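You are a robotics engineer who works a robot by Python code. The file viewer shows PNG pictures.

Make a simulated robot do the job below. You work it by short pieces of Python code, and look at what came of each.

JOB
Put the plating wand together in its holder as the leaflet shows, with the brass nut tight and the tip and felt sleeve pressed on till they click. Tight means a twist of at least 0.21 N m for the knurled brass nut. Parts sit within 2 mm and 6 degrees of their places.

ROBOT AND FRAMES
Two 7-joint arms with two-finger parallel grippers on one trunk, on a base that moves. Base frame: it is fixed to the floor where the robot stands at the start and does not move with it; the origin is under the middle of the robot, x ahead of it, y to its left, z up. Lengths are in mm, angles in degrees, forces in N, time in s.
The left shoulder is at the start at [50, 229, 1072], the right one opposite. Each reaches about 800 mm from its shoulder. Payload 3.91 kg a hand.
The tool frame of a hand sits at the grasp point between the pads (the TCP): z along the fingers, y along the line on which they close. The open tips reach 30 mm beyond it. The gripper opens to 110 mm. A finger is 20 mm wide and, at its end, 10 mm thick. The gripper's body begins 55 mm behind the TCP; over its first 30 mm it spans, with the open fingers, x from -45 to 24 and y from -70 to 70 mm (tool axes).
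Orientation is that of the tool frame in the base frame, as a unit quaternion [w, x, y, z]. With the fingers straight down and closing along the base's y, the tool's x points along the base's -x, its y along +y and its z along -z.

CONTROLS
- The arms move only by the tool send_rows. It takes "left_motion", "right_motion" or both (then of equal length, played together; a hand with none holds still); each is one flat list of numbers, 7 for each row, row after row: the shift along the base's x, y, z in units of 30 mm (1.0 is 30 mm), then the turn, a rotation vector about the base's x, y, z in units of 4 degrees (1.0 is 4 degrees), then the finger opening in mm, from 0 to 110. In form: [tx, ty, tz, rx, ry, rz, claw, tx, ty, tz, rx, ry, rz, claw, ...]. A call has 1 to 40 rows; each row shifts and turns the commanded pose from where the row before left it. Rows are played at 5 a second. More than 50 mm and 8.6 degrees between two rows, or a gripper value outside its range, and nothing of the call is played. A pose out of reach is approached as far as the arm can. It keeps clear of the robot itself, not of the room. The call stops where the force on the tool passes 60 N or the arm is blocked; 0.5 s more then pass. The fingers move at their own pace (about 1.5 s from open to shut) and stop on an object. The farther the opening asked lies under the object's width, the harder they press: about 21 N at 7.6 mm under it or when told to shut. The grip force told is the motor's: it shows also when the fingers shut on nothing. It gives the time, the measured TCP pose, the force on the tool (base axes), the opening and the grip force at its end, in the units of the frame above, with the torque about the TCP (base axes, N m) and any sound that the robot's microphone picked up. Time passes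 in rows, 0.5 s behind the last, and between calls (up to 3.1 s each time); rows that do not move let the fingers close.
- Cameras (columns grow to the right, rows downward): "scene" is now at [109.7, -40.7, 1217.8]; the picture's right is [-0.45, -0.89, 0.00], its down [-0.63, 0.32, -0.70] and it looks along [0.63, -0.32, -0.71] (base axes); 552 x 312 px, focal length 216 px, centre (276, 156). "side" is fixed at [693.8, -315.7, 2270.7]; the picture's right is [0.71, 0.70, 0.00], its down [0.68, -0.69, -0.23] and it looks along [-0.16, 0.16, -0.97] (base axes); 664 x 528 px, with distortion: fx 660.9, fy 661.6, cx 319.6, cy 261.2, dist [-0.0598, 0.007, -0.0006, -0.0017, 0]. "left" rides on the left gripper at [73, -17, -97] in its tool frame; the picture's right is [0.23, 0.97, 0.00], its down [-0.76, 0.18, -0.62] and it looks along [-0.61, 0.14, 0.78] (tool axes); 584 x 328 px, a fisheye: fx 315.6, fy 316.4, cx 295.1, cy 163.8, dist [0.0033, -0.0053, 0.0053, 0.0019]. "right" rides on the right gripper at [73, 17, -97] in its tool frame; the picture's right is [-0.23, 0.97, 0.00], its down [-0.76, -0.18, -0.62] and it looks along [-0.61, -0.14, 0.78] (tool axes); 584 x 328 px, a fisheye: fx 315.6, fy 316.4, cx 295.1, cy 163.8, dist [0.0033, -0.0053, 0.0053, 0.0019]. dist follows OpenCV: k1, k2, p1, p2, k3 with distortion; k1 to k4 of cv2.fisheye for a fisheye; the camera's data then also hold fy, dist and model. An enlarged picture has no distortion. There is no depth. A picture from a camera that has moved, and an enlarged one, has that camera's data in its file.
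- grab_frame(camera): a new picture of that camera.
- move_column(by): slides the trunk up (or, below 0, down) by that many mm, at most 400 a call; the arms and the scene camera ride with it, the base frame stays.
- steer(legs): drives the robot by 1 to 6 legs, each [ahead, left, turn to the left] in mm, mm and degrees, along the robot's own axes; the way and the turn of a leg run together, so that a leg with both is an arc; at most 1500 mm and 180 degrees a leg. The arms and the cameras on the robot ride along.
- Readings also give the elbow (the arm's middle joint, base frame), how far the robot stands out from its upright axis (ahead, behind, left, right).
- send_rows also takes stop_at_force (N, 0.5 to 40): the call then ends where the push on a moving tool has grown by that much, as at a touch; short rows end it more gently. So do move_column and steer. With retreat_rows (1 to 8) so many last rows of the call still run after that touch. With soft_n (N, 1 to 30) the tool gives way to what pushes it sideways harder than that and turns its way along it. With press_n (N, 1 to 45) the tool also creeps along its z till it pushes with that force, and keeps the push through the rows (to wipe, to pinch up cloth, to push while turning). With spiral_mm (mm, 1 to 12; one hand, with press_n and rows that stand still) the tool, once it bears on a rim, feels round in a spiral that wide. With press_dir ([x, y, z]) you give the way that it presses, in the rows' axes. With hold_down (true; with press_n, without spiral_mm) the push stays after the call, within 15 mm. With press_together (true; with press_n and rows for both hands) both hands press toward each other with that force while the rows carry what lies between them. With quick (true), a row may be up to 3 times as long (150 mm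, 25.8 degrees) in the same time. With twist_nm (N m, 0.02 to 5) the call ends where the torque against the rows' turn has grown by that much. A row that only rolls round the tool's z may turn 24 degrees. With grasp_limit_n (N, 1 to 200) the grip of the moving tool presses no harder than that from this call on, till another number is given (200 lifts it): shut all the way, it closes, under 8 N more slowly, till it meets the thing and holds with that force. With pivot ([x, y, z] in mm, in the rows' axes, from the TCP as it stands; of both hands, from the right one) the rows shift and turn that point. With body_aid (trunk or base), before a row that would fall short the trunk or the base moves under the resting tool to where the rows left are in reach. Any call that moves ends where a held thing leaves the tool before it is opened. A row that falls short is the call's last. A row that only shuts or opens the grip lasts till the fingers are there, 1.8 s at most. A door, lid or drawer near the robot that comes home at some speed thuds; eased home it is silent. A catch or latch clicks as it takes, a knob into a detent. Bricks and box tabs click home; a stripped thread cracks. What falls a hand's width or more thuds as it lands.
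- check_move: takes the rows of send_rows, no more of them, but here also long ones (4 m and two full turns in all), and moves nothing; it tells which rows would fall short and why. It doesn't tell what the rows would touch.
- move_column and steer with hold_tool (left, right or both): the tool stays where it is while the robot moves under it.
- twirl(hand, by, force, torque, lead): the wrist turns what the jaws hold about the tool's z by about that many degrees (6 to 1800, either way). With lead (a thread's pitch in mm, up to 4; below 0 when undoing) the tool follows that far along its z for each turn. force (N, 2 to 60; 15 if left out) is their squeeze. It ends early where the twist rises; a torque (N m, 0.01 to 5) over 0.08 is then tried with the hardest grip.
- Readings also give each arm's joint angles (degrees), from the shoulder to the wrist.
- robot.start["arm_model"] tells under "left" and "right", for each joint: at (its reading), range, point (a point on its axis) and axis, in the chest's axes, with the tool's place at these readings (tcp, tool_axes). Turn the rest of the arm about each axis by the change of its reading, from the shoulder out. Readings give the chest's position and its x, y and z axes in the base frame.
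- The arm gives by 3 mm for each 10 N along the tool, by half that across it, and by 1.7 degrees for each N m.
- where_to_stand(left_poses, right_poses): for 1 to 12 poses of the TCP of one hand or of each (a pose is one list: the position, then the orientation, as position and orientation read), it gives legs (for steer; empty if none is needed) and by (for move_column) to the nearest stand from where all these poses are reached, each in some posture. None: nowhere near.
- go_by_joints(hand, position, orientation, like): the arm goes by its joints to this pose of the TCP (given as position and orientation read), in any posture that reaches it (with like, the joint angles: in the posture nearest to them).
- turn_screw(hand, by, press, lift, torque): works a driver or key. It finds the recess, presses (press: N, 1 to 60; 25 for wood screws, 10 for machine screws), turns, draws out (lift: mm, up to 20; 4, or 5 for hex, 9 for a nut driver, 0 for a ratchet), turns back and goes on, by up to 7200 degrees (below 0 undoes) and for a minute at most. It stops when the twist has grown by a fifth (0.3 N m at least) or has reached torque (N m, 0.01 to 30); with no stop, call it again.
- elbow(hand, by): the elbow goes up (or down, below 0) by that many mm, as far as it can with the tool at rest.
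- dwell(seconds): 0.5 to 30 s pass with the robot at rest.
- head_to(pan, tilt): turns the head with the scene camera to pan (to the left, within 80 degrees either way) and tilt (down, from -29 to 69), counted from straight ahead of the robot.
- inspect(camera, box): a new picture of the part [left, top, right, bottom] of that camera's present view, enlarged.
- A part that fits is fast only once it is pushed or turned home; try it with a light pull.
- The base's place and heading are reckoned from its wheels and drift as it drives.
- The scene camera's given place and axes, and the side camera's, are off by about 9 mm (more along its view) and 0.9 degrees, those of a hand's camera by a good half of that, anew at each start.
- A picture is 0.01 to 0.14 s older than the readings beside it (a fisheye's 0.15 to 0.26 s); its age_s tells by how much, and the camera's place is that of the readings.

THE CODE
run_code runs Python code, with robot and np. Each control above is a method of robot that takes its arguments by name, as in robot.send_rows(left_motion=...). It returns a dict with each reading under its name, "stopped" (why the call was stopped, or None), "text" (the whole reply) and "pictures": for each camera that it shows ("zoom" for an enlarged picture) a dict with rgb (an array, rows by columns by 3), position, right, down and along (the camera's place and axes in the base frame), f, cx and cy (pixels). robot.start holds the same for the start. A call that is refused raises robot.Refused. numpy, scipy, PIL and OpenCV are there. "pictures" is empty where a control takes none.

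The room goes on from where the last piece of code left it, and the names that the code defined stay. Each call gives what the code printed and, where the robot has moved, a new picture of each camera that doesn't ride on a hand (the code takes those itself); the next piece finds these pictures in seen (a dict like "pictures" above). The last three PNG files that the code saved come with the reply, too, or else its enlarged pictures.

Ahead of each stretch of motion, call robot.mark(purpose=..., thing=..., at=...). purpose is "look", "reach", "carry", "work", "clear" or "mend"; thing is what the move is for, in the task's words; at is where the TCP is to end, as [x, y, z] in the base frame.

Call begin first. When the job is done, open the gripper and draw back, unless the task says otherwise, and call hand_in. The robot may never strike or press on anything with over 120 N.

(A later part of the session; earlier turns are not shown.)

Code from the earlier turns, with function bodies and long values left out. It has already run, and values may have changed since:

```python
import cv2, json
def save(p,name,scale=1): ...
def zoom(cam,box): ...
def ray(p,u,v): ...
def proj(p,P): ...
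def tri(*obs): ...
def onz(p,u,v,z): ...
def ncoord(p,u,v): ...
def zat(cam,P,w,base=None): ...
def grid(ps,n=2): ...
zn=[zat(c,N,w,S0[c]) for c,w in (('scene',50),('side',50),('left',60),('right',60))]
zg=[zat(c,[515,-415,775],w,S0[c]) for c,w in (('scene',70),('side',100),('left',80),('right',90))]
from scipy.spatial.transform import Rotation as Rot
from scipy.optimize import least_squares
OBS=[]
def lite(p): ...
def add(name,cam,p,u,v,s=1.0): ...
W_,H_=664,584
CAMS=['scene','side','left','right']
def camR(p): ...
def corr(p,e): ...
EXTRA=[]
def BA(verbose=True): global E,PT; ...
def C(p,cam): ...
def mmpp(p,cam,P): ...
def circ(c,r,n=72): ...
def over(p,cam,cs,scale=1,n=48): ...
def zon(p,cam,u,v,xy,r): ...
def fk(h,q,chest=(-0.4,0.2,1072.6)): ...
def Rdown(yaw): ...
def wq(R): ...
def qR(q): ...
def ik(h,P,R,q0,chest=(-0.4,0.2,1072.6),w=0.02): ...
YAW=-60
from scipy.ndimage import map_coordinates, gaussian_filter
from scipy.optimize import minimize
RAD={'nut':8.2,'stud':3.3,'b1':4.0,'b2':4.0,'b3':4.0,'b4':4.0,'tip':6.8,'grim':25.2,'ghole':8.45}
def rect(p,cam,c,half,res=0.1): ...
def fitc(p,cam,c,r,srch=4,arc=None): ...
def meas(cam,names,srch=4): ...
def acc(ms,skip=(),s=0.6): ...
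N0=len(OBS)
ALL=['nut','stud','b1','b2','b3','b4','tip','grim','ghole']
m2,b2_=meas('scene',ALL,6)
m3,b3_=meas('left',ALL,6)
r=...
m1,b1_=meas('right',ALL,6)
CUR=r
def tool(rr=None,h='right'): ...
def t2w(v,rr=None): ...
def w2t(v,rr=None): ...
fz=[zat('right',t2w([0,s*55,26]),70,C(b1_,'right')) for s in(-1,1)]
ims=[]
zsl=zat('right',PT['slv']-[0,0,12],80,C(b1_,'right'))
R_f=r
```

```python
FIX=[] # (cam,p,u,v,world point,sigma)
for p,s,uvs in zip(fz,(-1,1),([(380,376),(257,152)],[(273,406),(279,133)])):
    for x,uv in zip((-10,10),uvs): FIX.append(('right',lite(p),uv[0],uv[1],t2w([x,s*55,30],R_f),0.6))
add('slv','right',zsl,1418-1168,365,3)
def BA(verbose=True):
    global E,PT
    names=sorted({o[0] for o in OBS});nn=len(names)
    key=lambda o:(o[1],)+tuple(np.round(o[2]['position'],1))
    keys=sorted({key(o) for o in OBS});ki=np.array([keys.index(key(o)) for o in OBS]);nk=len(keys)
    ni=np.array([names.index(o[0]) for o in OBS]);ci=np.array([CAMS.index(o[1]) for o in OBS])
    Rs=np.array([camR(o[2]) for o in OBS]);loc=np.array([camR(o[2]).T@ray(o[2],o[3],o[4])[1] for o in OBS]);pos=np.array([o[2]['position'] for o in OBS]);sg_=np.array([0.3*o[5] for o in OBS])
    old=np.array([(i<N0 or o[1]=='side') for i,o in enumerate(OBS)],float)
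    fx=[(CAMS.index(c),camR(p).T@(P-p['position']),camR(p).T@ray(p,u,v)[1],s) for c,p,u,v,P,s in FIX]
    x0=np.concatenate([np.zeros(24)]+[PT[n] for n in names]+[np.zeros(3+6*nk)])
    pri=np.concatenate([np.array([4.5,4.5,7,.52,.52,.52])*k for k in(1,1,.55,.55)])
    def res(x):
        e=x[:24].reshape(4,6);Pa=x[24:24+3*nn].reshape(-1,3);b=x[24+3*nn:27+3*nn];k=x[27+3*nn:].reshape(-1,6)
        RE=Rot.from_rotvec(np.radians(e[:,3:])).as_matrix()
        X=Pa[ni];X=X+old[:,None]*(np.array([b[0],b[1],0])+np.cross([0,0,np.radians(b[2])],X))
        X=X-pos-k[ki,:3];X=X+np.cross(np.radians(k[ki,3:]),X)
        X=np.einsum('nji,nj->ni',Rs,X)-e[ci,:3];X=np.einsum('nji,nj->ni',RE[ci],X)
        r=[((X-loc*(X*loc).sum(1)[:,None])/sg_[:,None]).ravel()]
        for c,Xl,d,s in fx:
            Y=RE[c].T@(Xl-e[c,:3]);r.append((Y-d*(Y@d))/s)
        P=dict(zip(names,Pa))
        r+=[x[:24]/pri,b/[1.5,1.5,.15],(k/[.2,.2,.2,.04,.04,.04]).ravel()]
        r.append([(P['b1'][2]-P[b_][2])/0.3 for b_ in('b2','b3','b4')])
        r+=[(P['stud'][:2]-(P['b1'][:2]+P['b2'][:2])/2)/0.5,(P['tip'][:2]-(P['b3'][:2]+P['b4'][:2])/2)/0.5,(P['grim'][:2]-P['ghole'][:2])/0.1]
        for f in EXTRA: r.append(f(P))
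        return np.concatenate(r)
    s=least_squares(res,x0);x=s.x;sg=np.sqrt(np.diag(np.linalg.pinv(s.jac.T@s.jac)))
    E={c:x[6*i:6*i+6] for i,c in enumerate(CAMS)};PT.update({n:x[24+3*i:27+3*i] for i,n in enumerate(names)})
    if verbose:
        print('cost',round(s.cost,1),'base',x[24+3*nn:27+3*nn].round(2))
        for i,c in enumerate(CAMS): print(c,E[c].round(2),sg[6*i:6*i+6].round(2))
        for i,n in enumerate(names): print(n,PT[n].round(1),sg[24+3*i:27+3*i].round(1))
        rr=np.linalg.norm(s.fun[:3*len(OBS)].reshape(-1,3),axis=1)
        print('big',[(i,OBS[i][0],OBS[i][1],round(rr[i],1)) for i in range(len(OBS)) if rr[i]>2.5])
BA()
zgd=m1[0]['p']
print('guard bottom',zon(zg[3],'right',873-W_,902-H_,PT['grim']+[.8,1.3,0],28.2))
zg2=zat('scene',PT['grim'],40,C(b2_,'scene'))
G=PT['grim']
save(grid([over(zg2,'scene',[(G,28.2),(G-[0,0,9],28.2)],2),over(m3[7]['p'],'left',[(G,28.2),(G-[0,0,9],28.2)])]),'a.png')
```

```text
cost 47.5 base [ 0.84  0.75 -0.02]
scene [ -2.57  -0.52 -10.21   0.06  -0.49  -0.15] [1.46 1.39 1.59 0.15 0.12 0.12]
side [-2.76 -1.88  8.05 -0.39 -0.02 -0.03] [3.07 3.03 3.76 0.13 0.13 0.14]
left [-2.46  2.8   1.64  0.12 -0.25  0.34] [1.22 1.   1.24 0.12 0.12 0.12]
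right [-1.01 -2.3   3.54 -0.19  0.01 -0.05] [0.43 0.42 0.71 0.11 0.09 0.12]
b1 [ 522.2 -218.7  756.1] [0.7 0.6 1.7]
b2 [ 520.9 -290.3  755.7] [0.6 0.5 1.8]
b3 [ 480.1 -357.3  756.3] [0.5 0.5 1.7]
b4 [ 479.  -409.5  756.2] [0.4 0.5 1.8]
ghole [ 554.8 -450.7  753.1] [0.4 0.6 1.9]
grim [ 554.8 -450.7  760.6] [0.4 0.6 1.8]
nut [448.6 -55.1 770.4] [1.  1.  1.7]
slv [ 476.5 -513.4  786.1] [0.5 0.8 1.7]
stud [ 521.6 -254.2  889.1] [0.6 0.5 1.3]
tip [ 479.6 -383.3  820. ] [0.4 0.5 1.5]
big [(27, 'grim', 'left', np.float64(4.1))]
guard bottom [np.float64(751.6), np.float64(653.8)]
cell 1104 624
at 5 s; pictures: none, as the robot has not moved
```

```python
from scipy.interpolate import CubicSpline, PchipInterpolator
GW=110.
def brief(r):
    for l in r['text'].split('\n'):
        if not l.startswith(('left_','chest axes','head pan','stands out','robot x','trunk travel')): print(l)
def mkrows(pts,g,yaw=None,step=35,n=None,gfrac=0.6):
    p0,R0_=tool();P=np.vstack([p0]+[np.array(p,float) for p in pts])
    d=np.concatenate([[0],np.cumsum(np.linalg.norm(np.diff(P,axis=0),axis=1)+1e-6)])
    rv=np.zeros(3) if yaw is None else np.degrees(((yaw if isinstance(yaw,Rot) else Rdown(yaw))*R0_.inv()).as_rotvec())
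    if n is None: n=int(max(2,np.ceil(d[-1]*1.35/step),np.ceil(np.linalg.norm(rv)*1.35/8)))
    t=np.linspace(0,1,n+1);s=0.4*t+0.6*(3*t*t-2*t**3)
    X=PchipInterpolator(d,P,axis=0)(s*d[-1]);rows=[]
    for i in range(n): rows+=list((X[i+1]-X[i])/30)+list(rv*(s[i+1]-s[i])/4)+[g]
    return [float(a) for a in rows]
def send(rows,quiet=False,**kw):
    global CUR,GW
    CUR=robot.send_rows(right_motion=[float(a) for a in rows],**kw);GW=rows[-1]
    if not quiet or CUR['stopped']: brief(CUR)
    return CUR
def go(pts,g=None,yaw=None,step=35,n=None,pre=[],post=[],**kw):
    return send(list(pre)+mkrows(pts,GW if g is None else g,yaw,step,n)+list(post),**kw)
def still(g,n=1): return [0,0,0,0,0,0,g]*n
go([[554.8,-450.7,797]],g=72,yaw=YAW,step=28)
m1,b1_=meas('right',['grim','ghole'],3);acc(m1,s=0.3);BA()
save(grid([m['im'] for m in m1],2),'a.png');save(b1_,'b.png',2)
```

```text
clock: 6.5
right_position: [554.5, -452.5, 796.7]
right_orientation: [-0.001, 0.5, 0.866, -0.001]
right_force: [0.5, -0.3, 0.6]
right_wrist_torque: [-0.02, 0.0, 0.01]
right_gripper_width: 72.1
right_grasp_force: 0.1
right_joint angles: [71.3, 65.9, -78.4, 69.0, -95.1, 82.2, -117.5]
right_elbow: [258.1, -446.3, 1029.9]
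right joints allow a turn about the tool's z of: [290.0, -50.0]
chest position: [70.0, 60.1, 1072.3]
0 right grim [-2.81 -0.53] r 25.28
1 right ghole [3.07 1.02] r 8.48
cost 829.9 base [-1.35 -0.01 -0.08]
scene [ 3.74 -1.9  -2.93  0.46 -0.7  -0.42] [1.41 1.38 1.37 0.13 0.12 0.12]
side [-6.98 -1.8  36.31 -0.4  -0.15 -0.33] [3.03 3.01 2.87 0.13 0.13 0.14]
left [-8.58 -0.33  1.88 -0.03 -0.25 -0.1 ] [1.11 0.98 1.23 0.11 0.12 0.12]
right [-1.6  -2.44  5.15 -0.37  0.23 -0.4 ] [0.41 0.37 0.71 0.08 0.09 0.12]
b1 [ 519.9 -220.4  767.4] [0.7 0.5 1.2]
b2 [ 519.2 -290.1  767. ] [0.6 0.4 1.2]
b3 [ 479.8 -355.8  767.6] [0.4 0.4 1.2]
b4 [ 479.1 -406.6  767.6] [0.4 0.5 1.2]
ghole [ 553.6 -445.9  765.4] [0.4 0.6 1.2]
grim [ 552.3 -446.   773. ] [0.4 0.6 1.2]
nut [447.  -61.4 780.3] [1.  0.8 1.3]
slv [ 477.8 -508.   796.2] [0.5 0.7 1.2]
stud [ 519.4 -254.9  896.3] [0.6 0.4 1. ]
tip [ 479.3 -381.   829.5] [0.4 0.4 1.1]
big [(26, 'grim', 'side', np.float64(3.4)), (27, 'grim', 'left', np.float64(3.8)), (43, 'grim', 'right', np.float64(3.0)), (44, 'ghole', 'right', np.float64(4.3)), (52, 'grim', 'scene', np.float64(3.9)), (53, 'ghole', 'scene', np.float64(3.1)), (59, 'grim', 'left', np.float64(3.9)), (60, 'ghole', 'left', np.float64(3.4)), (61, 'grim', 'right', np.float64(6.2)), (62, 'ghole', 'right', np.float64(6.0)), (63, 'slv', 'right', np.float64(3.2)), (64, 'grim', 'right', np.float64(23.1)), (65, 'ghole', 'right', np.float64(23.2))]
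cell 261 261
at 7 s; pictures: scene, side, a.png, b.png
```

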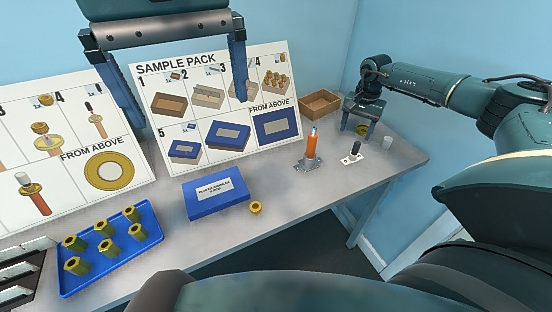

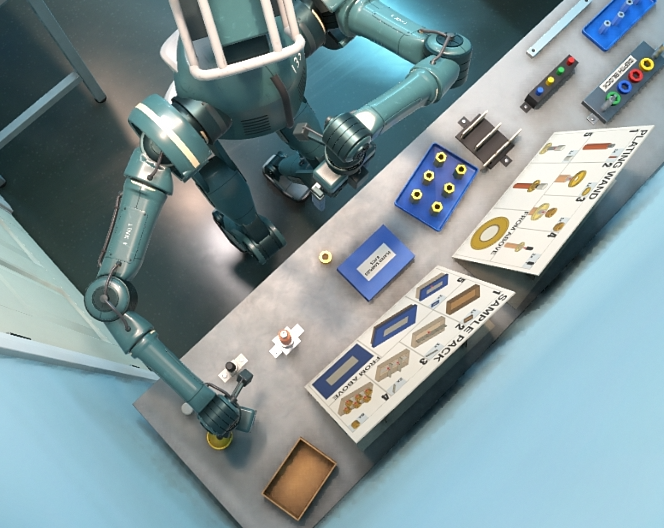

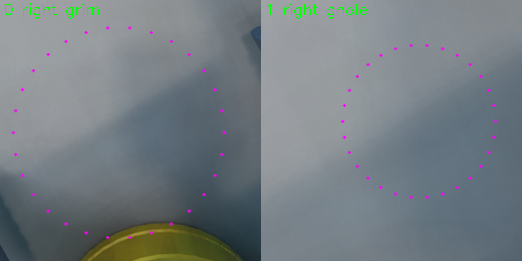

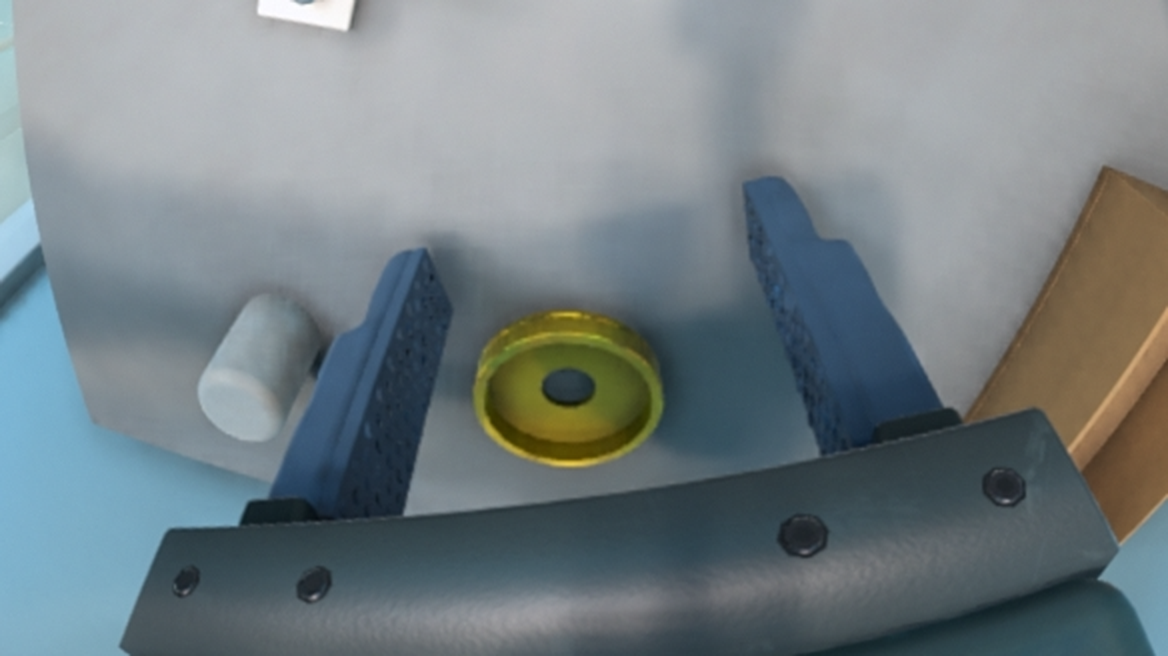

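```python
del OBS[-2:]
BA(False)
def retire(n):
    k=n+'_'+str(len(OBS))
    for i,o in enumerate(OBS):
        if o[0]==n: OBS[i]=(k,)+o[1:]
    PT[k]=PT[n].copy()
g1=onz(C(b1_,'right'),568/2,387/2,PT['ghole'][2]);print(g1,PT['ghole'],PT['grim'])
PT['ghole2']=g1;PT['grim2']=np.array([g1[0],g1[1],PT['grim'][2]]);RAD['ghole2']=8.45;RAD['grim2']=25
m1,b1_=meas('right',['grim2','ghole2'],4);m2,b2_=meas('scene',['grim2','ghole2','nut','stud','tip'],4)
za=zat('scene',g1+[0,20,20],90,C(b2_,'scene'));zb=zoom('side',[160,340,320,480])
save(grid([m['im'] for m in m1+m2],4),'a.png');save(za,'b.png',2);save(zb,'c.png')
```

```text
[ 564.3 -507.8  753.1] [ 554.759314   -450.67334873  753.12050178] [ 554.75386056 -450.68909346  760.62890202]
0 right grim2 [ 0.57 -1.12] r 25.0
1 right ghole2 [ 0.42 -0.64] r 8.43
0 scene grim2 [ 3.8  -1.21] r 24.69
1 scene ghole2 [ 3.29 -0.74] r 8.35
2 scene nut [ 0.27 -0.05] r 8.26
3 scene stud [ 0.16 -0.28] r 3.29
4 scene tip [ 0.1  -0.29] r 6.97
cell 261 261
at 7 s; pictures: a.png, b.png, c.png
```

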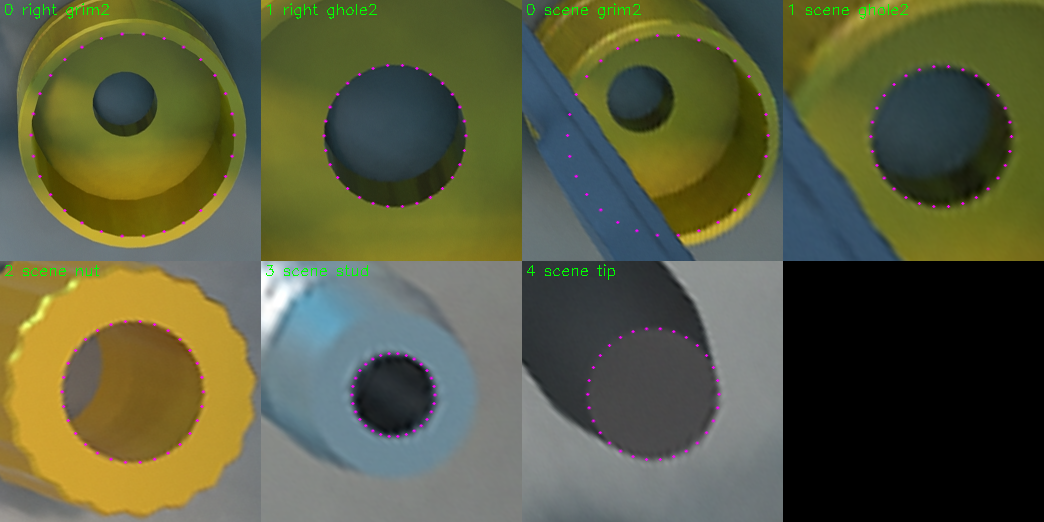

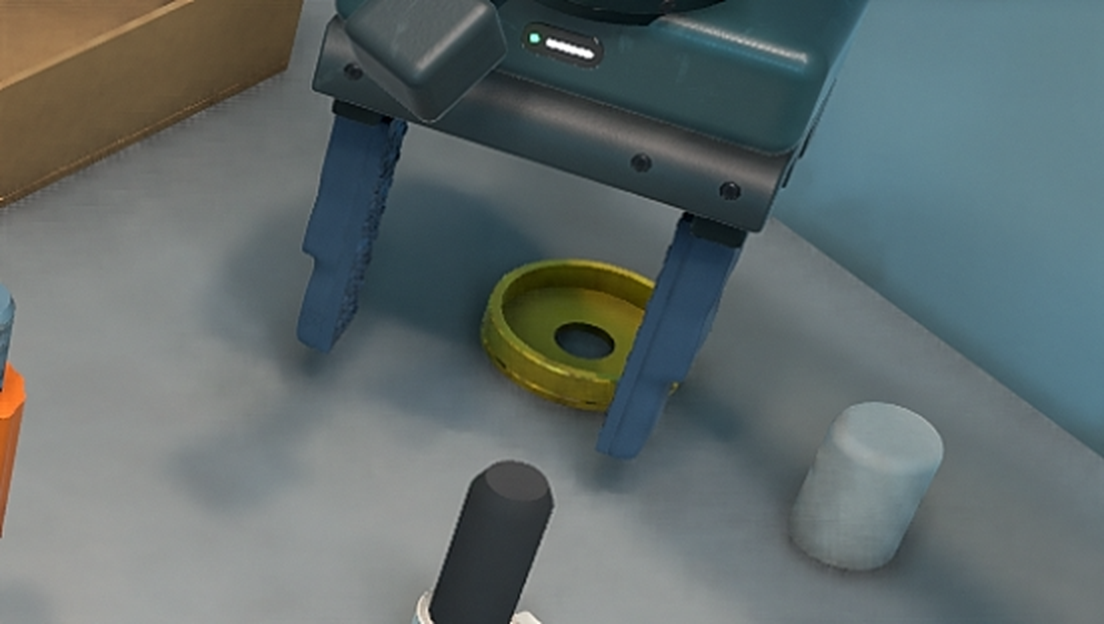

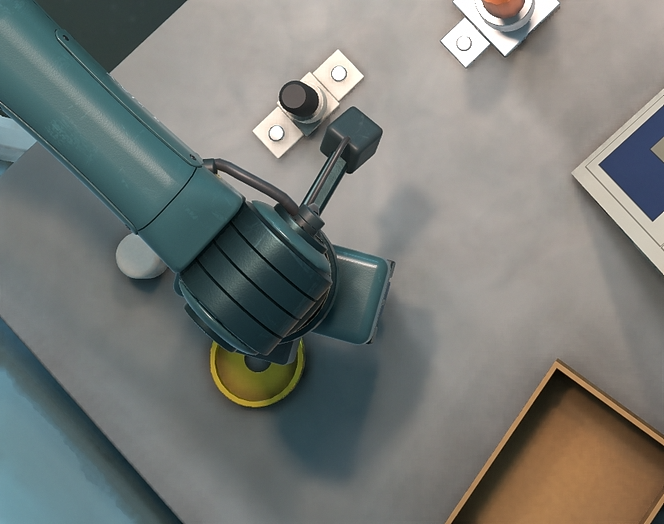

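```python
cc,r_,im=fitc(zb,'side',PT['grim2'],25,5,arc=np.linspace(-130,30,60));print('side',cc,r_)
robot.mark(purpose='reach',thing='yellow guard disc',at=[566,-509,783])
rows=mkrows([[566,-508.6,796]],72,YAW,step=28)
print(robot.check_move(right_motion=rows)['text'])
send(rows)
m1,b1_=meas('right',['grim2','ghole2'],5)
save(grid([m['im'] for m in m1]+[im],3),'a.png');save(b1_,'b.png',2)
```

```text
side [ 567.69574354 -507.75288315  760.62890202] 24.76830805253014
every row is in reach
clock: 7.6
right_position: [567.0, -506.7, 795.4]
right_orientation: [0.001, 0.5, 0.866, 0.003]
right_force: [0.9, -0.2, -1.0]
right_wrist_torque: [0.03, 0.01, 0.02]
right_gripper_width: 72.1
right_grasp_force: 0.1
right_joint angles: [72.4, 61.9, -77.3, 52.1, -94.4, 82.4, -130.5]
right_elbow: [275.3, -434.0, 1026.6]
right joints allow a turn about the tool's z of: [300.0, -40.0]
chest position: [70.0, 60.2, 1072.3]
0 right grim2 [ 1.36 -0.05] r 24.77
1 right ghole2 [1.27 0.18] r 8.36
cell 261 261
at 8 s; pictures: scene, side, a.png, b.png
```

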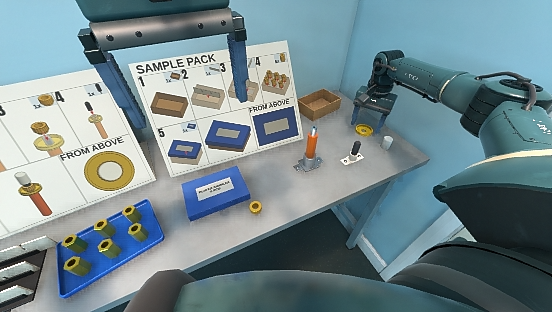

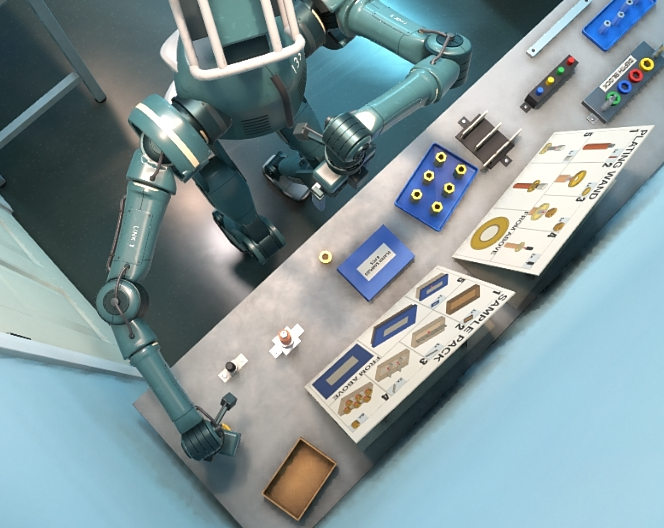

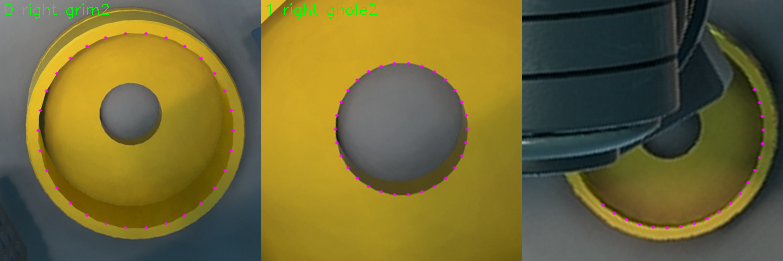

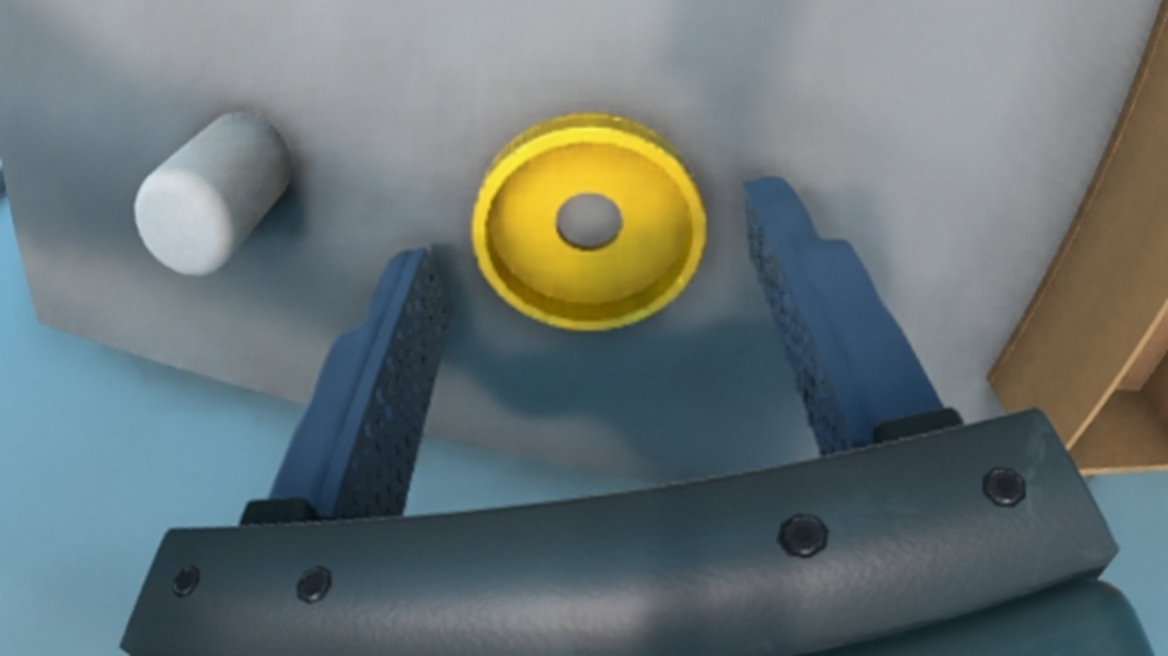

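```python
gf=robot.grab_frame(camera='right');print(gf['text'],[k for k in gf]);print(w2t(gf['pictures']['right']['position']), gf['pictures']['right']['position'])
print(fk('right',CUR['right_joint angles'],np.array(CUR['chest position']))[0])
print(fk('right',R_f['right_joint angles'],np.array(R_f['chest position']))[0],R_f['right_position'])
go([[565.8,-507.8,782.8]],g=72,yaw=YAW,n=3,stop_at_force=6)
```

```text
taken ['stopped', 'text', 'taken', 'pictures']
[ 74.33869732  16.66543262 -98.20443695] [ 543.8 -434.4  893.8]
[ 566.97267946 -505.54378605  797.34706399]
[ 557.25293557 -448.95001397  880.4150106 ] [556.2, -450.7, 879.9]
clock: 8.6
right_position: [565.7, -508.3, 784.1]
right_orientation: [0.002, 0.5, 0.866, -0.002]
right_force: [0.8, 0.5, -0.8]
right_wrist_torque: [0.02, -0.05, 0.0]
right_gripper_width: 72.1
right_grasp_force: 0.1
right_joint angles: [71.1, 61.4, -77.6, 51.3, -94.6, 81.0, -130.7]
right_elbow: [279.3, -433.6, 1022.0]
right joints allow a turn about the tool's z of: [300.0, -40.0]
chest position: [70.0, 60.2, 1072.3]
at 9 s; pictures: scene, side
```

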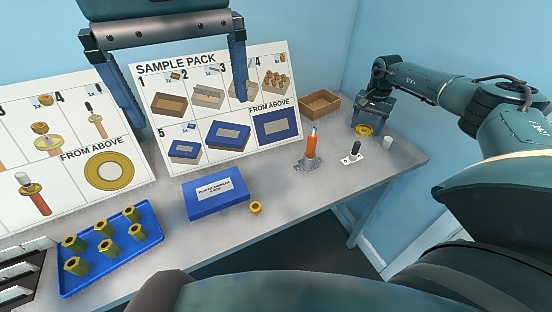

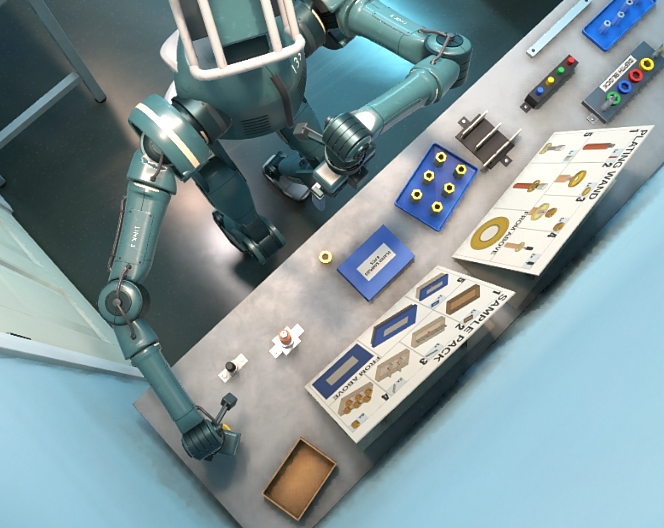

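```python
Rc=camR(dict(right=[-0.2273,0.9738,0],down=[-0.7617,-0.1780,-0.6229],along=[-0.6067,-0.1414,0.7823]));tc=np.array([73.,17,-97])
def camtool(p):
    R=Rot.from_matrix(camR(p)@Rc.T);return np.array(p['position'])-R.apply(tc),R
def showpose(p,yaw=None):
    P,R=camtool(p);print('camTCP',P.round(1),'rot err',np.degrees((R*Rdown(YAW if yaw is None else yaw).inv()).as_rotvec()).round(2))
for p in (fz[0],b1_): showpose(p)
m1b,b1b=meas('right',['grim2','ghole2'],4);showpose(b1b)
acc(m1,s=.3);acc(m1b,s=.3)
EXTRA.append(lambda P:[(P['grim2'][2]-P['grim'][2])/.05,(P['ghole2'][2]-P['ghole'][2])/.05,*((P['grim2'][:2]-P['ghole2'][:2])/.1)])
send(still(48,1),grasp_limit_n=15)
m1,b1_=meas('right',['grim2','ghole2'],4);showpose(b1_)
save(grid([m['im'] for m in m1b+m1],4),'a.png');save(b1_,'b.png',2)
```

```text
camTCP [ 557.  -449.2  879.7] rot err [ 0.05  0.11 -0.04]
camTCP [ 566.1 -505.7  796.6] rot err [ 0.23 -0.28  0.01]
0 right grim2 [1.88 1.14] r 25.75
1 right ghole2 [0.23 1.25] r 8.27
camTCP [ 564.3 -508.2  784.1] rot err [-0.36 -0.03 -0.03]
clock: 10.1
right_position: [564.4, -508.7, 784.6]
right_orientation: [0.002, 0.501, 0.866, -0.002]
right_force: [-0.6, 0.0, -0.4]
right_mean force: [-0.28, 0.07, 0.06]
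right_wrist_torque: [-0.01, 0.01, -0.02]
right_gripper_width: 55.4
right_grasp_force: 11.6
right_joint angles: [71.2, 61.2, -77.6, 50.9, -94.7, 81.0, -130.8]
right_elbow: [278.3, -431.7, 1020.3]
right joints allow a turn about the tool's z of: [300.0, -40.0]
chest position: [70.0, 60.1, 1072.3]
0 right grim2 [-0.77 -0.42] r 24.88
1 right ghole2 [-0.8 -0.2] r 8.41
camTCP [ 565.1 -507.3  785.7] rot err [-0.35 -0.03 -0.06]
cell 261 261
at 10 s; pictures: scene, side, a.png, b.png
```

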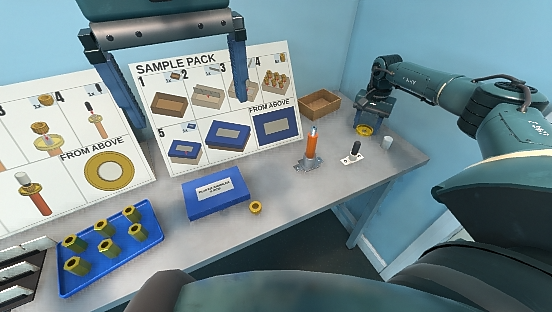

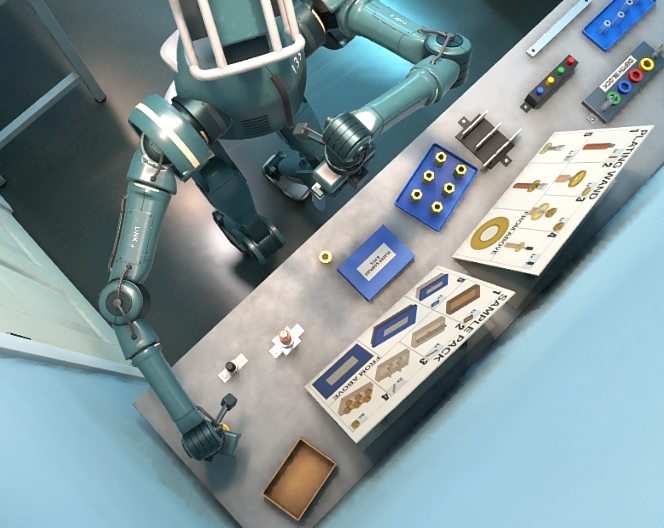

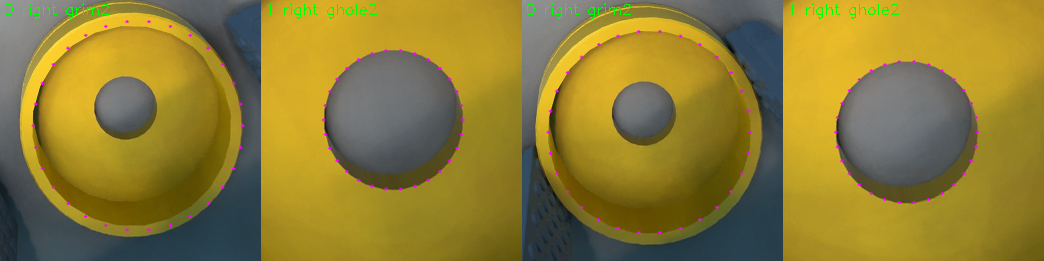

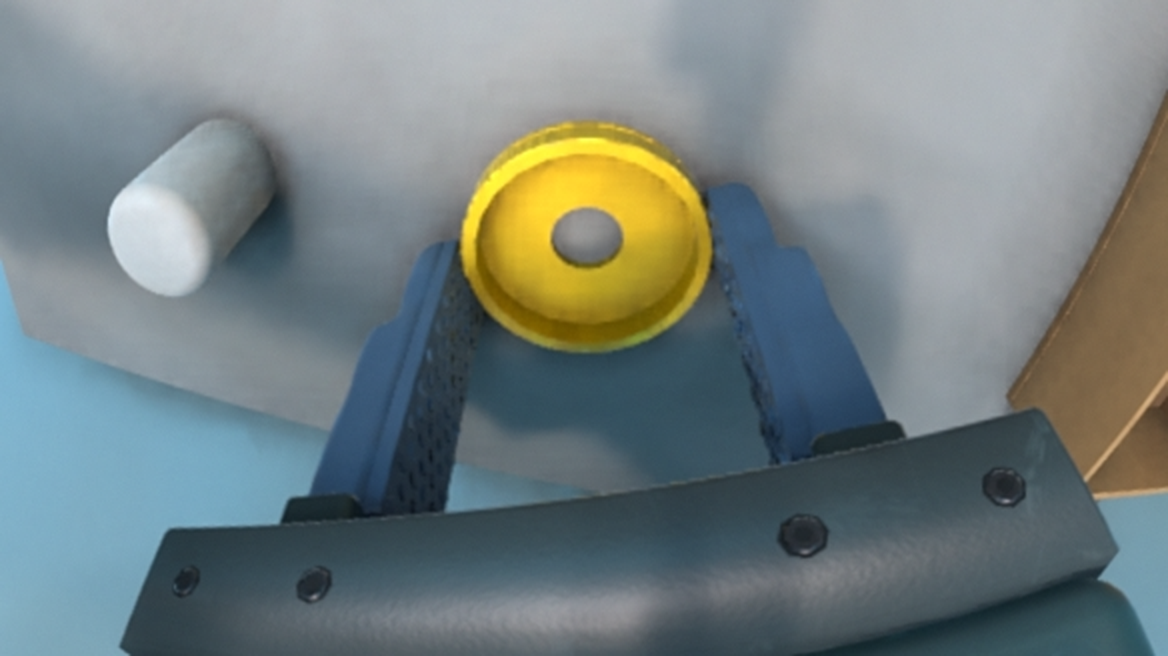

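```python
del OBS[-2]
import inspect as _i
# pose noise of the readings is about 0.65 mm
_c=list(BA.__code__.co_consts)
def BA(verbose=True):
    global E,PT
    names=sorted({o[0] for o in OBS});nn=len(names)
    key=lambda o:(o[1],)+tuple(np.round(o[2]['position'],1))
    keys=sorted({key(o) for o in OBS});ki=np.array([keys.index(key(o)) for o in OBS]);nk=len(keys)
    ks=np.array([[.65]*3+[.05]*3 if k[0] in('left','right') else [.3]*3+[.04]*3 for k in keys])
    ni=np.array([names.index(o[0]) for o in OBS]);ci=np.array([CAMS.index(o[1]) for o in OBS])
    Rs=np.array([camR(o[2]) for o in OBS]);loc=np.array([camR(o[2]).T@ray(o[2],o[3],o[4])[1] for o in OBS]);pos=np.array([o[2]['position'] for o in OBS]);sg_=np.array([0.3*o[5] for o in OBS])
    old=np.array([(i<N0 or o[1]=='side') for i,o in enumerate(OBS)],float)
    fx=[(3,Rc.T@(np.array(P)-tc),camR(p).T@ray(p,u,v)[1],s) for p,u,v,P,s in FIX]
    x0=np.concatenate([np.zeros(24)]+[PT[n] for n in names]+[np.zeros(3+6*nk)])
    pri=np.concatenate([np.array([4.5,4.5,7,.52,.52,.52])*k for k in(1,1,.55,.55)])
    def res(x):
        e=x[:24].reshape(4,6);Pa=x[24:24+3*nn].reshape(-1,3);b=x[24+3*nn:27+3*nn];k=x[27+3*nn:].reshape(-1,6)
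        RE=Rot.from_rotvec(np.radians(e[:,3:])).as_matrix()
        X=Pa[ni];X=X+old[:,None]*(np.array([b[0],b[1],0])+np.cross([0,0,np.radians(b[2])],X))
        X=X-pos-k[ki,:3];X=X+np.cross(np.radians(k[ki,3:]),X)
        X=np.einsum('nji,nj->ni',Rs,X)-e[ci,:3];X=np.einsum('nji,nj->ni',RE[ci],X)
        r=[((X-loc*(X*loc).sum(1)[:,None])/sg_[:,None]).ravel()]
        for c,Xl,d,s in fx:
            Y=RE[c].T@(Xl-e[c,:3]);r.append((Y-d*(Y@d))/s)
        P=dict(zip(names,Pa))
        r+=[x[:24]/pri,b/[1.5,1.5,.15],(k/ks).ravel()]
        r.append([(P['b1'][2]-P[b_][2])/0.3 for b_ in('b2','b3','b4')])
        r+=[(P['stud'][:2]-(P['b1'][:2]+P['b2'][:2])/2)/0.5,(P['tip'][:2]-(P['b3'][:2]+P['b4'][:2])/2)/0.5,(P['grim'][:2]-P['ghole'][:2])/0.1]
        for f in EXTRA: r.append(f(P))
        return np.concatenate(r)
    s=least_squares(res,x0);x=s.x;sg=np.sqrt(np.diag(np.linalg.pinv(s.jac.T@s.jac)))
    E={c:x[6*i:6*i+6] for i,c in enumerate(CAMS)};PT.update({n:x[24+3*i:27+3*i] for i,n in enumerate(names)})
    if verbose:
        print('cost',round(s.cost,1),'base',x[24+3*nn:27+3*nn].round(2))
        for i,c in enumerate(CAMS): print(c,E[c].round(2),sg[6*i:6*i+6].round(2))
        for i,n in enumerate(names): print(n,PT[n].round(1),sg[24+3*i:27+3*i].round(1))
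        rr=np.linalg.norm(s.fun[:3*len(OBS)].reshape(-1,3),axis=1)
        print('big',[(i,OBS[i][0],OBS[i][1],round(rr[i],1)) for i in range(len(OBS)) if rr[i]>2.5])
FIX=[]
for p,s in zip(fz,(-1,1)):
    for x,uv in zip((-10,10),[(380,376),(257,152)] if s<0 else [(273,406),(279,133)]): FIX.append((lite(p),uv[0],uv[1],[x,s*55,30],0.6))
BA()
def intool(p,P): T,R=camtool(p);return R.inv().apply(np.array(P)-T)
gh=intool(b1_,onz(C(m1[1]['p'],'right'),*m1[1]['uv'],PT['ghole'][2]));print('hole in tool',gh)
S=PT['stud'].copy();tgt=S+[0,0,8]-Rdown(YAW).apply(gh);print(tgt)
robot.mark(purpose='carry',thing='yellow guard disc',at=[float(tgt[0]),float(tgt[1]),float(tgt[2]-29)])
rows=mkrows([[562,-497,850],[540,-375,945],[524,-272,952],tgt],48,YAW,step=42)
c=robot.check_move(right_motion=rows);print(c['text'],len(rows)//7)
if 'every row' in c['text']:
    send(rows)
    m1,b1_=meas('right',['stud'],3);showpose(b1_)
    zr=zat('right',S,140,C(b1_,'right'));zc=zat('scene',S,70)
    save(grid([zr,zc,m1[0]['im']],3),'a.png')
```

```text
cost 45.6 base [ 0.88  0.81 -0.02]
scene [ -3.23   0.83 -10.81   0.06  -0.57  -0.2 ] [1.52 1.54 1.65 0.15 0.13 0.12]
side [-2.   -2.92  6.2  -0.39 -0.   -0.15] [3.1  3.13 4.02 0.13 0.13 0.15]
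left [-1.04  2.31  1.72  0.11 -0.16  0.27] [1.34 1.13 1.36 0.12 0.13 0.13]
right [ 0.03 -3.44  3.51 -0.25  0.08 -0.11] [0.45 0.43 0.74 0.12 0.12 0.12]
b1 [ 522.5 -217.2  754.7] [0.9 0.7 1.9]
b2 [ 521.3 -288.9  754.3] [0.8 0.7 1.9]
b3 [ 480.5 -356.2  754.9] [0.7 0.7 1.9]
b4 [ 479.5 -408.5  754.7] [0.7 0.7 1.9]
ghole [ 555.6 -449.6  751.5] [0.7 0.9 2. ]
ghole2 [ 566.2 -506.6  751.5] [0.7 1.2 2. ]
grim [ 555.5 -449.6  759.2] [0.7 0.9 2. ]
grim2 [ 566.2 -506.6  759.2] [0.7 1.2 2. ]
nut [448.4 -53.4 769.2] [1.1 1.1 1.9]
slv [ 477.2 -512.7  784.6] [0.8 1.  1.8]
stud [ 521.9 -252.8  887.9] [0.8 0.6 1.4]
tip [ 480.  -382.2  818.7] [0.6 0.7 1.6]
big [(27, 'grim', 'left', np.float64(4.2))]
hole in tool [ 0.2775467  -0.39838955 34.15323414]
[ 522.35712534 -252.79482735  930.0988469 ]
every row is in reach 12
clock: 13.0
right_position: [522.1, -253.3, 929.9]
right_orientation: [0.0, 0.501, 0.866, 0.001]
right_force: [-1.0, 0.0, 0.1]
right_wrist_torque: [0.0, 0.01, -0.02]
right_gripper_width: 55.4
right_grasp_force: 12.3
right_joint angles: [85.7, 61.0, -76.0, 102.4, -89.7, 100.3, -78.8]
right_elbow: [284.5, -431.0, 1065.3]
right joints allow a turn about the tool's z of: [250.0, -90.0]
chest position: [70.0, 60.1, 1072.8]
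0 right stud [-1.06  2.14] r 3.29
camTCP [ 522.1 -250.6  929.9] rot err [ 0.07 -0.06 -0.15]
cell 584 584
at 13 s; pictures: scene, side, a.png
```

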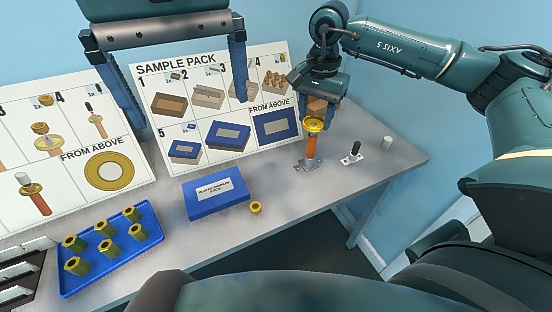

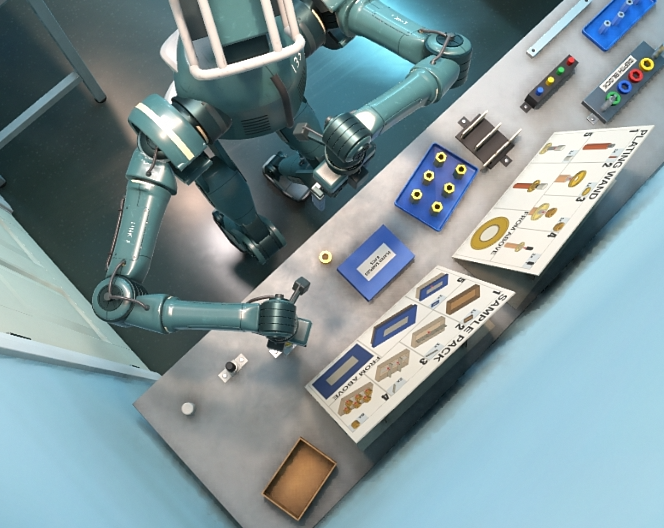

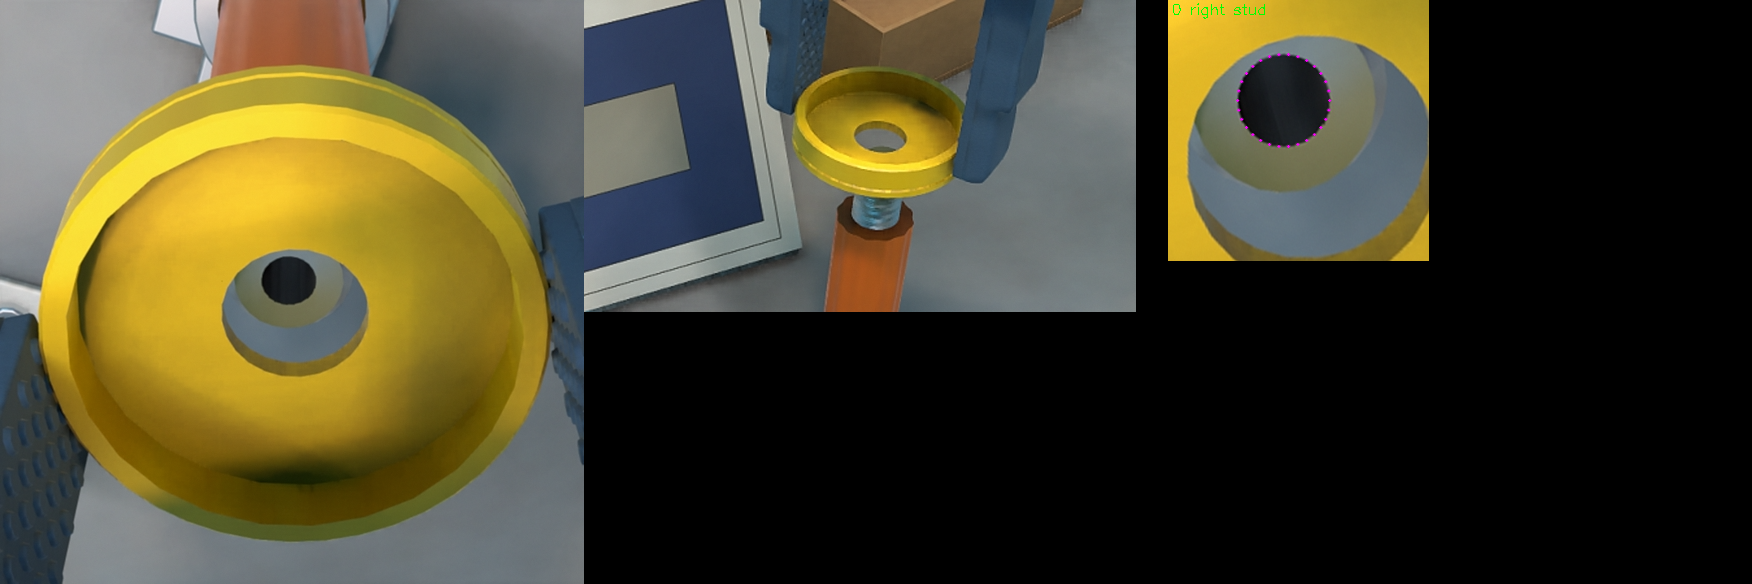

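```python
T,R_=camtool(b1_);hc,hr,im=fitc(zr,'right',T+R_.apply(gh),8.4,1.0);print(hc,hr)
st=onz(C(m1[0]['p'],'right'),*m1[0]['uv'],S[2]);d=st-hc;print('stud-hole',d)
hc2,hr2,im2=fitc(zc,'scene',[S[0],S[1],hc[2]],8.4,2);print('scene',S-hc2,hr2)
acc(m1,s=.3)
def rel(d,n,g=None,rv=(0,0,0)): return (list(np.array(d,float)/30/n)+list(np.array(rv,float)/4/n)+[GW if g is None else g])*n
if np.linalg.norm(d[:2])<2:
    send(rel([d[0],d[1],-3],1)+rel([0,0,-6],2)+rel([0,0,-16],4)+rel([0,0,-8],4),stop_at_force=4)
b1_=robot.grab_frame(camera='right')['pictures']['right'];showpose(b1_)
zr=zat('right',S-[0,0,15],150,C(b1_,'right'));zc=zat('scene',S-[0,0,20],70)
save(grid([zr,zc,im,im2],2),'a.png')
```

```text
[ 521.56070565 -250.43721545  895.78542533] 8.443499072564487
stud-hole [-0.76070565 -0.16278455 -7.88542533]
scene [-2.36274919 -0.92768563 -7.83981257] 8.371768665435376
clock: 16.0
right_position: [523.3, -252.9, 899.9]
right_orientation: [0.0, 0.501, 0.866, 0.001]
right_force: [-1.0, -0.4, 0.7]
right_wrist_torque: [-0.03, 0.05, 0.01]
right_gripper_width: 55.4
right_grasp_force: 12.6
right_joint angles: [82.4, 61.5, -77.2, 102.8, -92.1, 96.7, -79.2]
right_elbow: [286.2, -432.7, 1056.0]
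right joints allow a turn about the tool's z of: [250.0, -90.0]
chest position: [70.0, 60.1, 1072.8]
stopped in row 11 (right hand): the force on the tool changed by as much as was asked; the commanded pose now lies on the row's line, as far along as the tool got
camTCP [ 522.6 -251.8  900.8] rot err [ 0.12 -0.03 -0.08]
cell 584 584
at 16 s; pictures: scene, side, a.png
```

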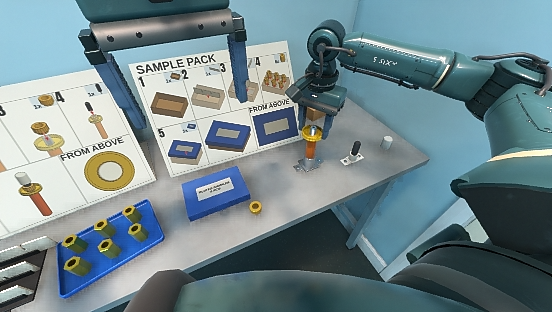

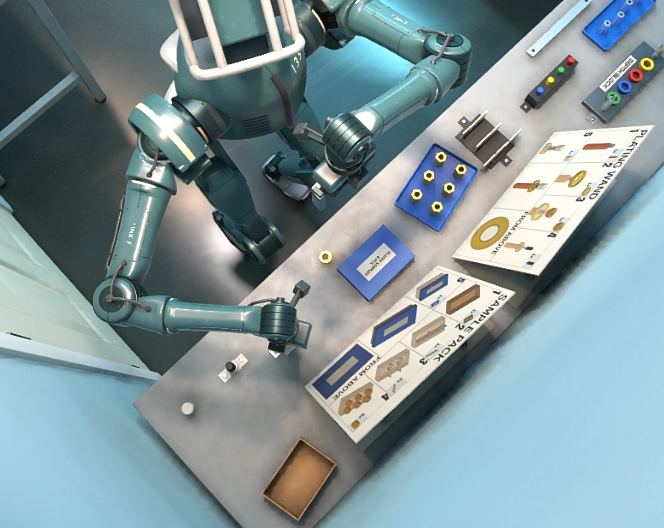

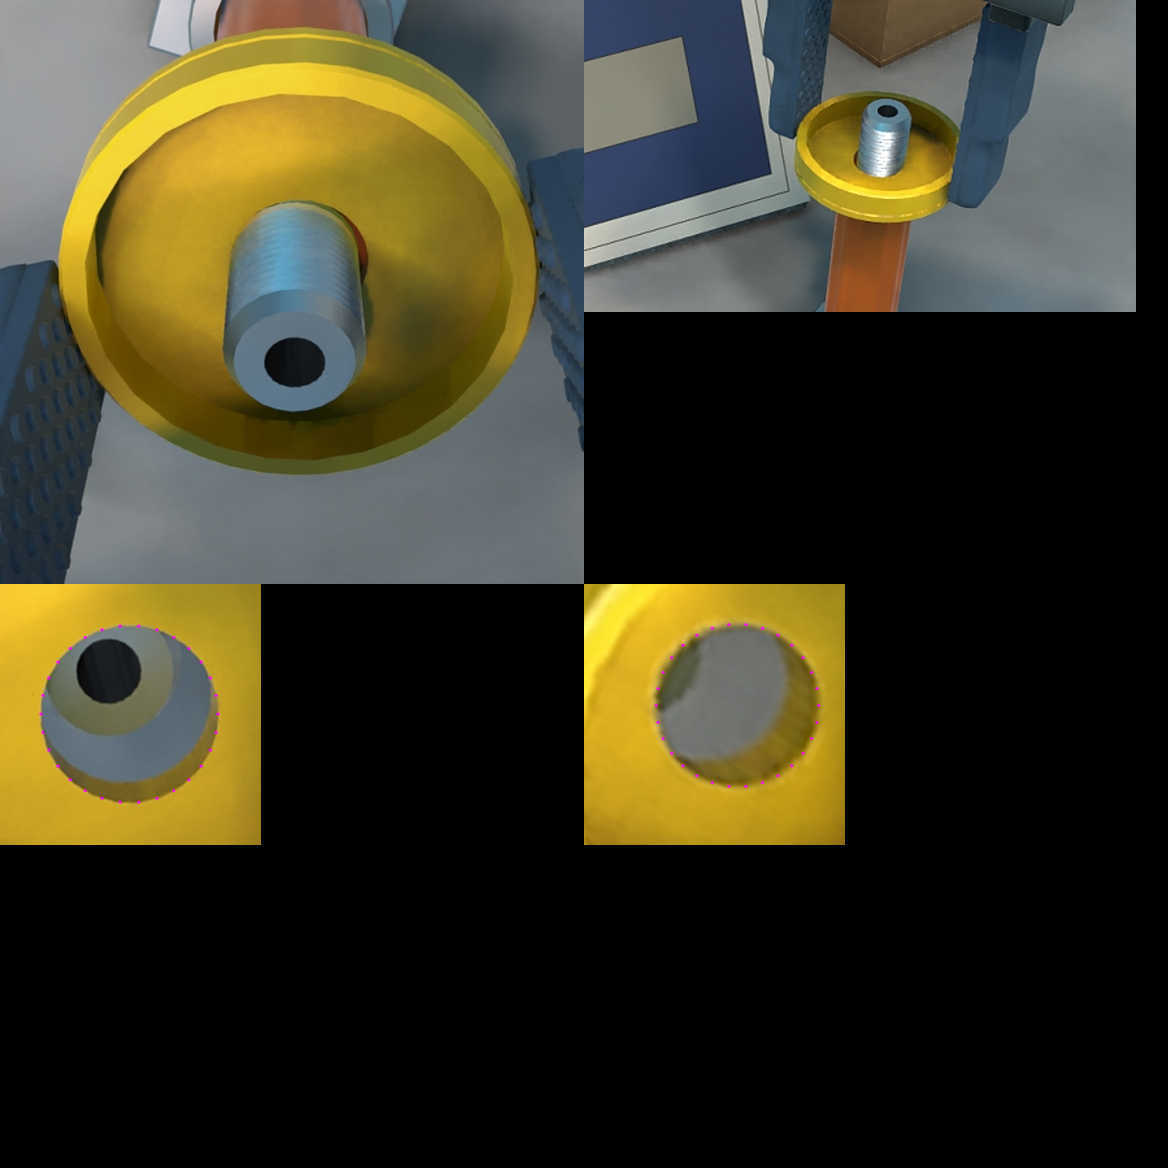

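```python
m1,b1_=meas('right',['stud'],3);acc(m1,s=.3);BA(False);S=PT['stud'].copy();print(S,PT['nut'])
print('box corner',tri((C(zn[0],'scene'),276,27),(C(zn[1],'side'),1193-W_,394),(C(zn[2],'left'),279,1058-H_),(C(zn[3],'right'),880-W_,1066-H_)))
# thread pitch
zt=zat('scene',S-[0,0,10],24);q=C(zt,'scene');dv=(q['position']-S)[:2];dv/=np.linalg.norm(dv)
zz=np.arange(868,885,0.05);uv=proj(q,np.stack([np.full_like(zz,S[0]+8*dv[0]),np.full_like(zz,S[1]+8*dv[1]),zz],1))
pr=map_coordinates(zt['rgb'].mean(2),[uv[:,1],uv[:,0]],order=1);pr-=gaussian_filter(pr,25)
ps=np.arange(.6,3.5,.02);print('pitch',ps[np.argmax([abs((pr*np.exp(2j*np.pi*zz/p_)).sum()) for p_ in ps])])
save(zt,'a.png',2)
YN=-15;Nn=PT['nut']
rows=still(66,1)+mkrows([[521,-250,935],[490,-170,925],[455,-75,850],[Nn[0],Nn[1],812]],66,YN,step=40)
n=len(rows)//7
for i in range(n//2,n): rows[7*i+6]=46
print(n,robot.check_move(right_motion=rows)['text']);print((np.cumsum(np.array(rows).reshape(-1,7)[:,:3],0)*30+tool()[0]).round())
```

```text
0 right stud [-0.17  0.89] r 3.34
[ 521.7782643  -252.27480525  886.86876153] [447.83243213 -52.41895309 767.8720116 ]
box corner (array([487.4, -52.3, 769.5]), [0.3, 0.1, 0.5, 0.5])
pitch 1.5000000000000009
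11 every row is in reach
[[ 523. -253.  900.]
 [ 523. -252.  922.]
 [ 520. -248.  935.]
 [ 510. -224.  933.]
 [ 495. -183.  927.]
 [ 482. -150.  917.]
 [ 471. -119.  896.]
 [ 461.  -93.  871.]
 [ 454.  -73.  848.]
 [ 450.  -60.  827.]
 [ 448.  -52.  812.]]
at 16 s; pictures: scene, side, a.png
```

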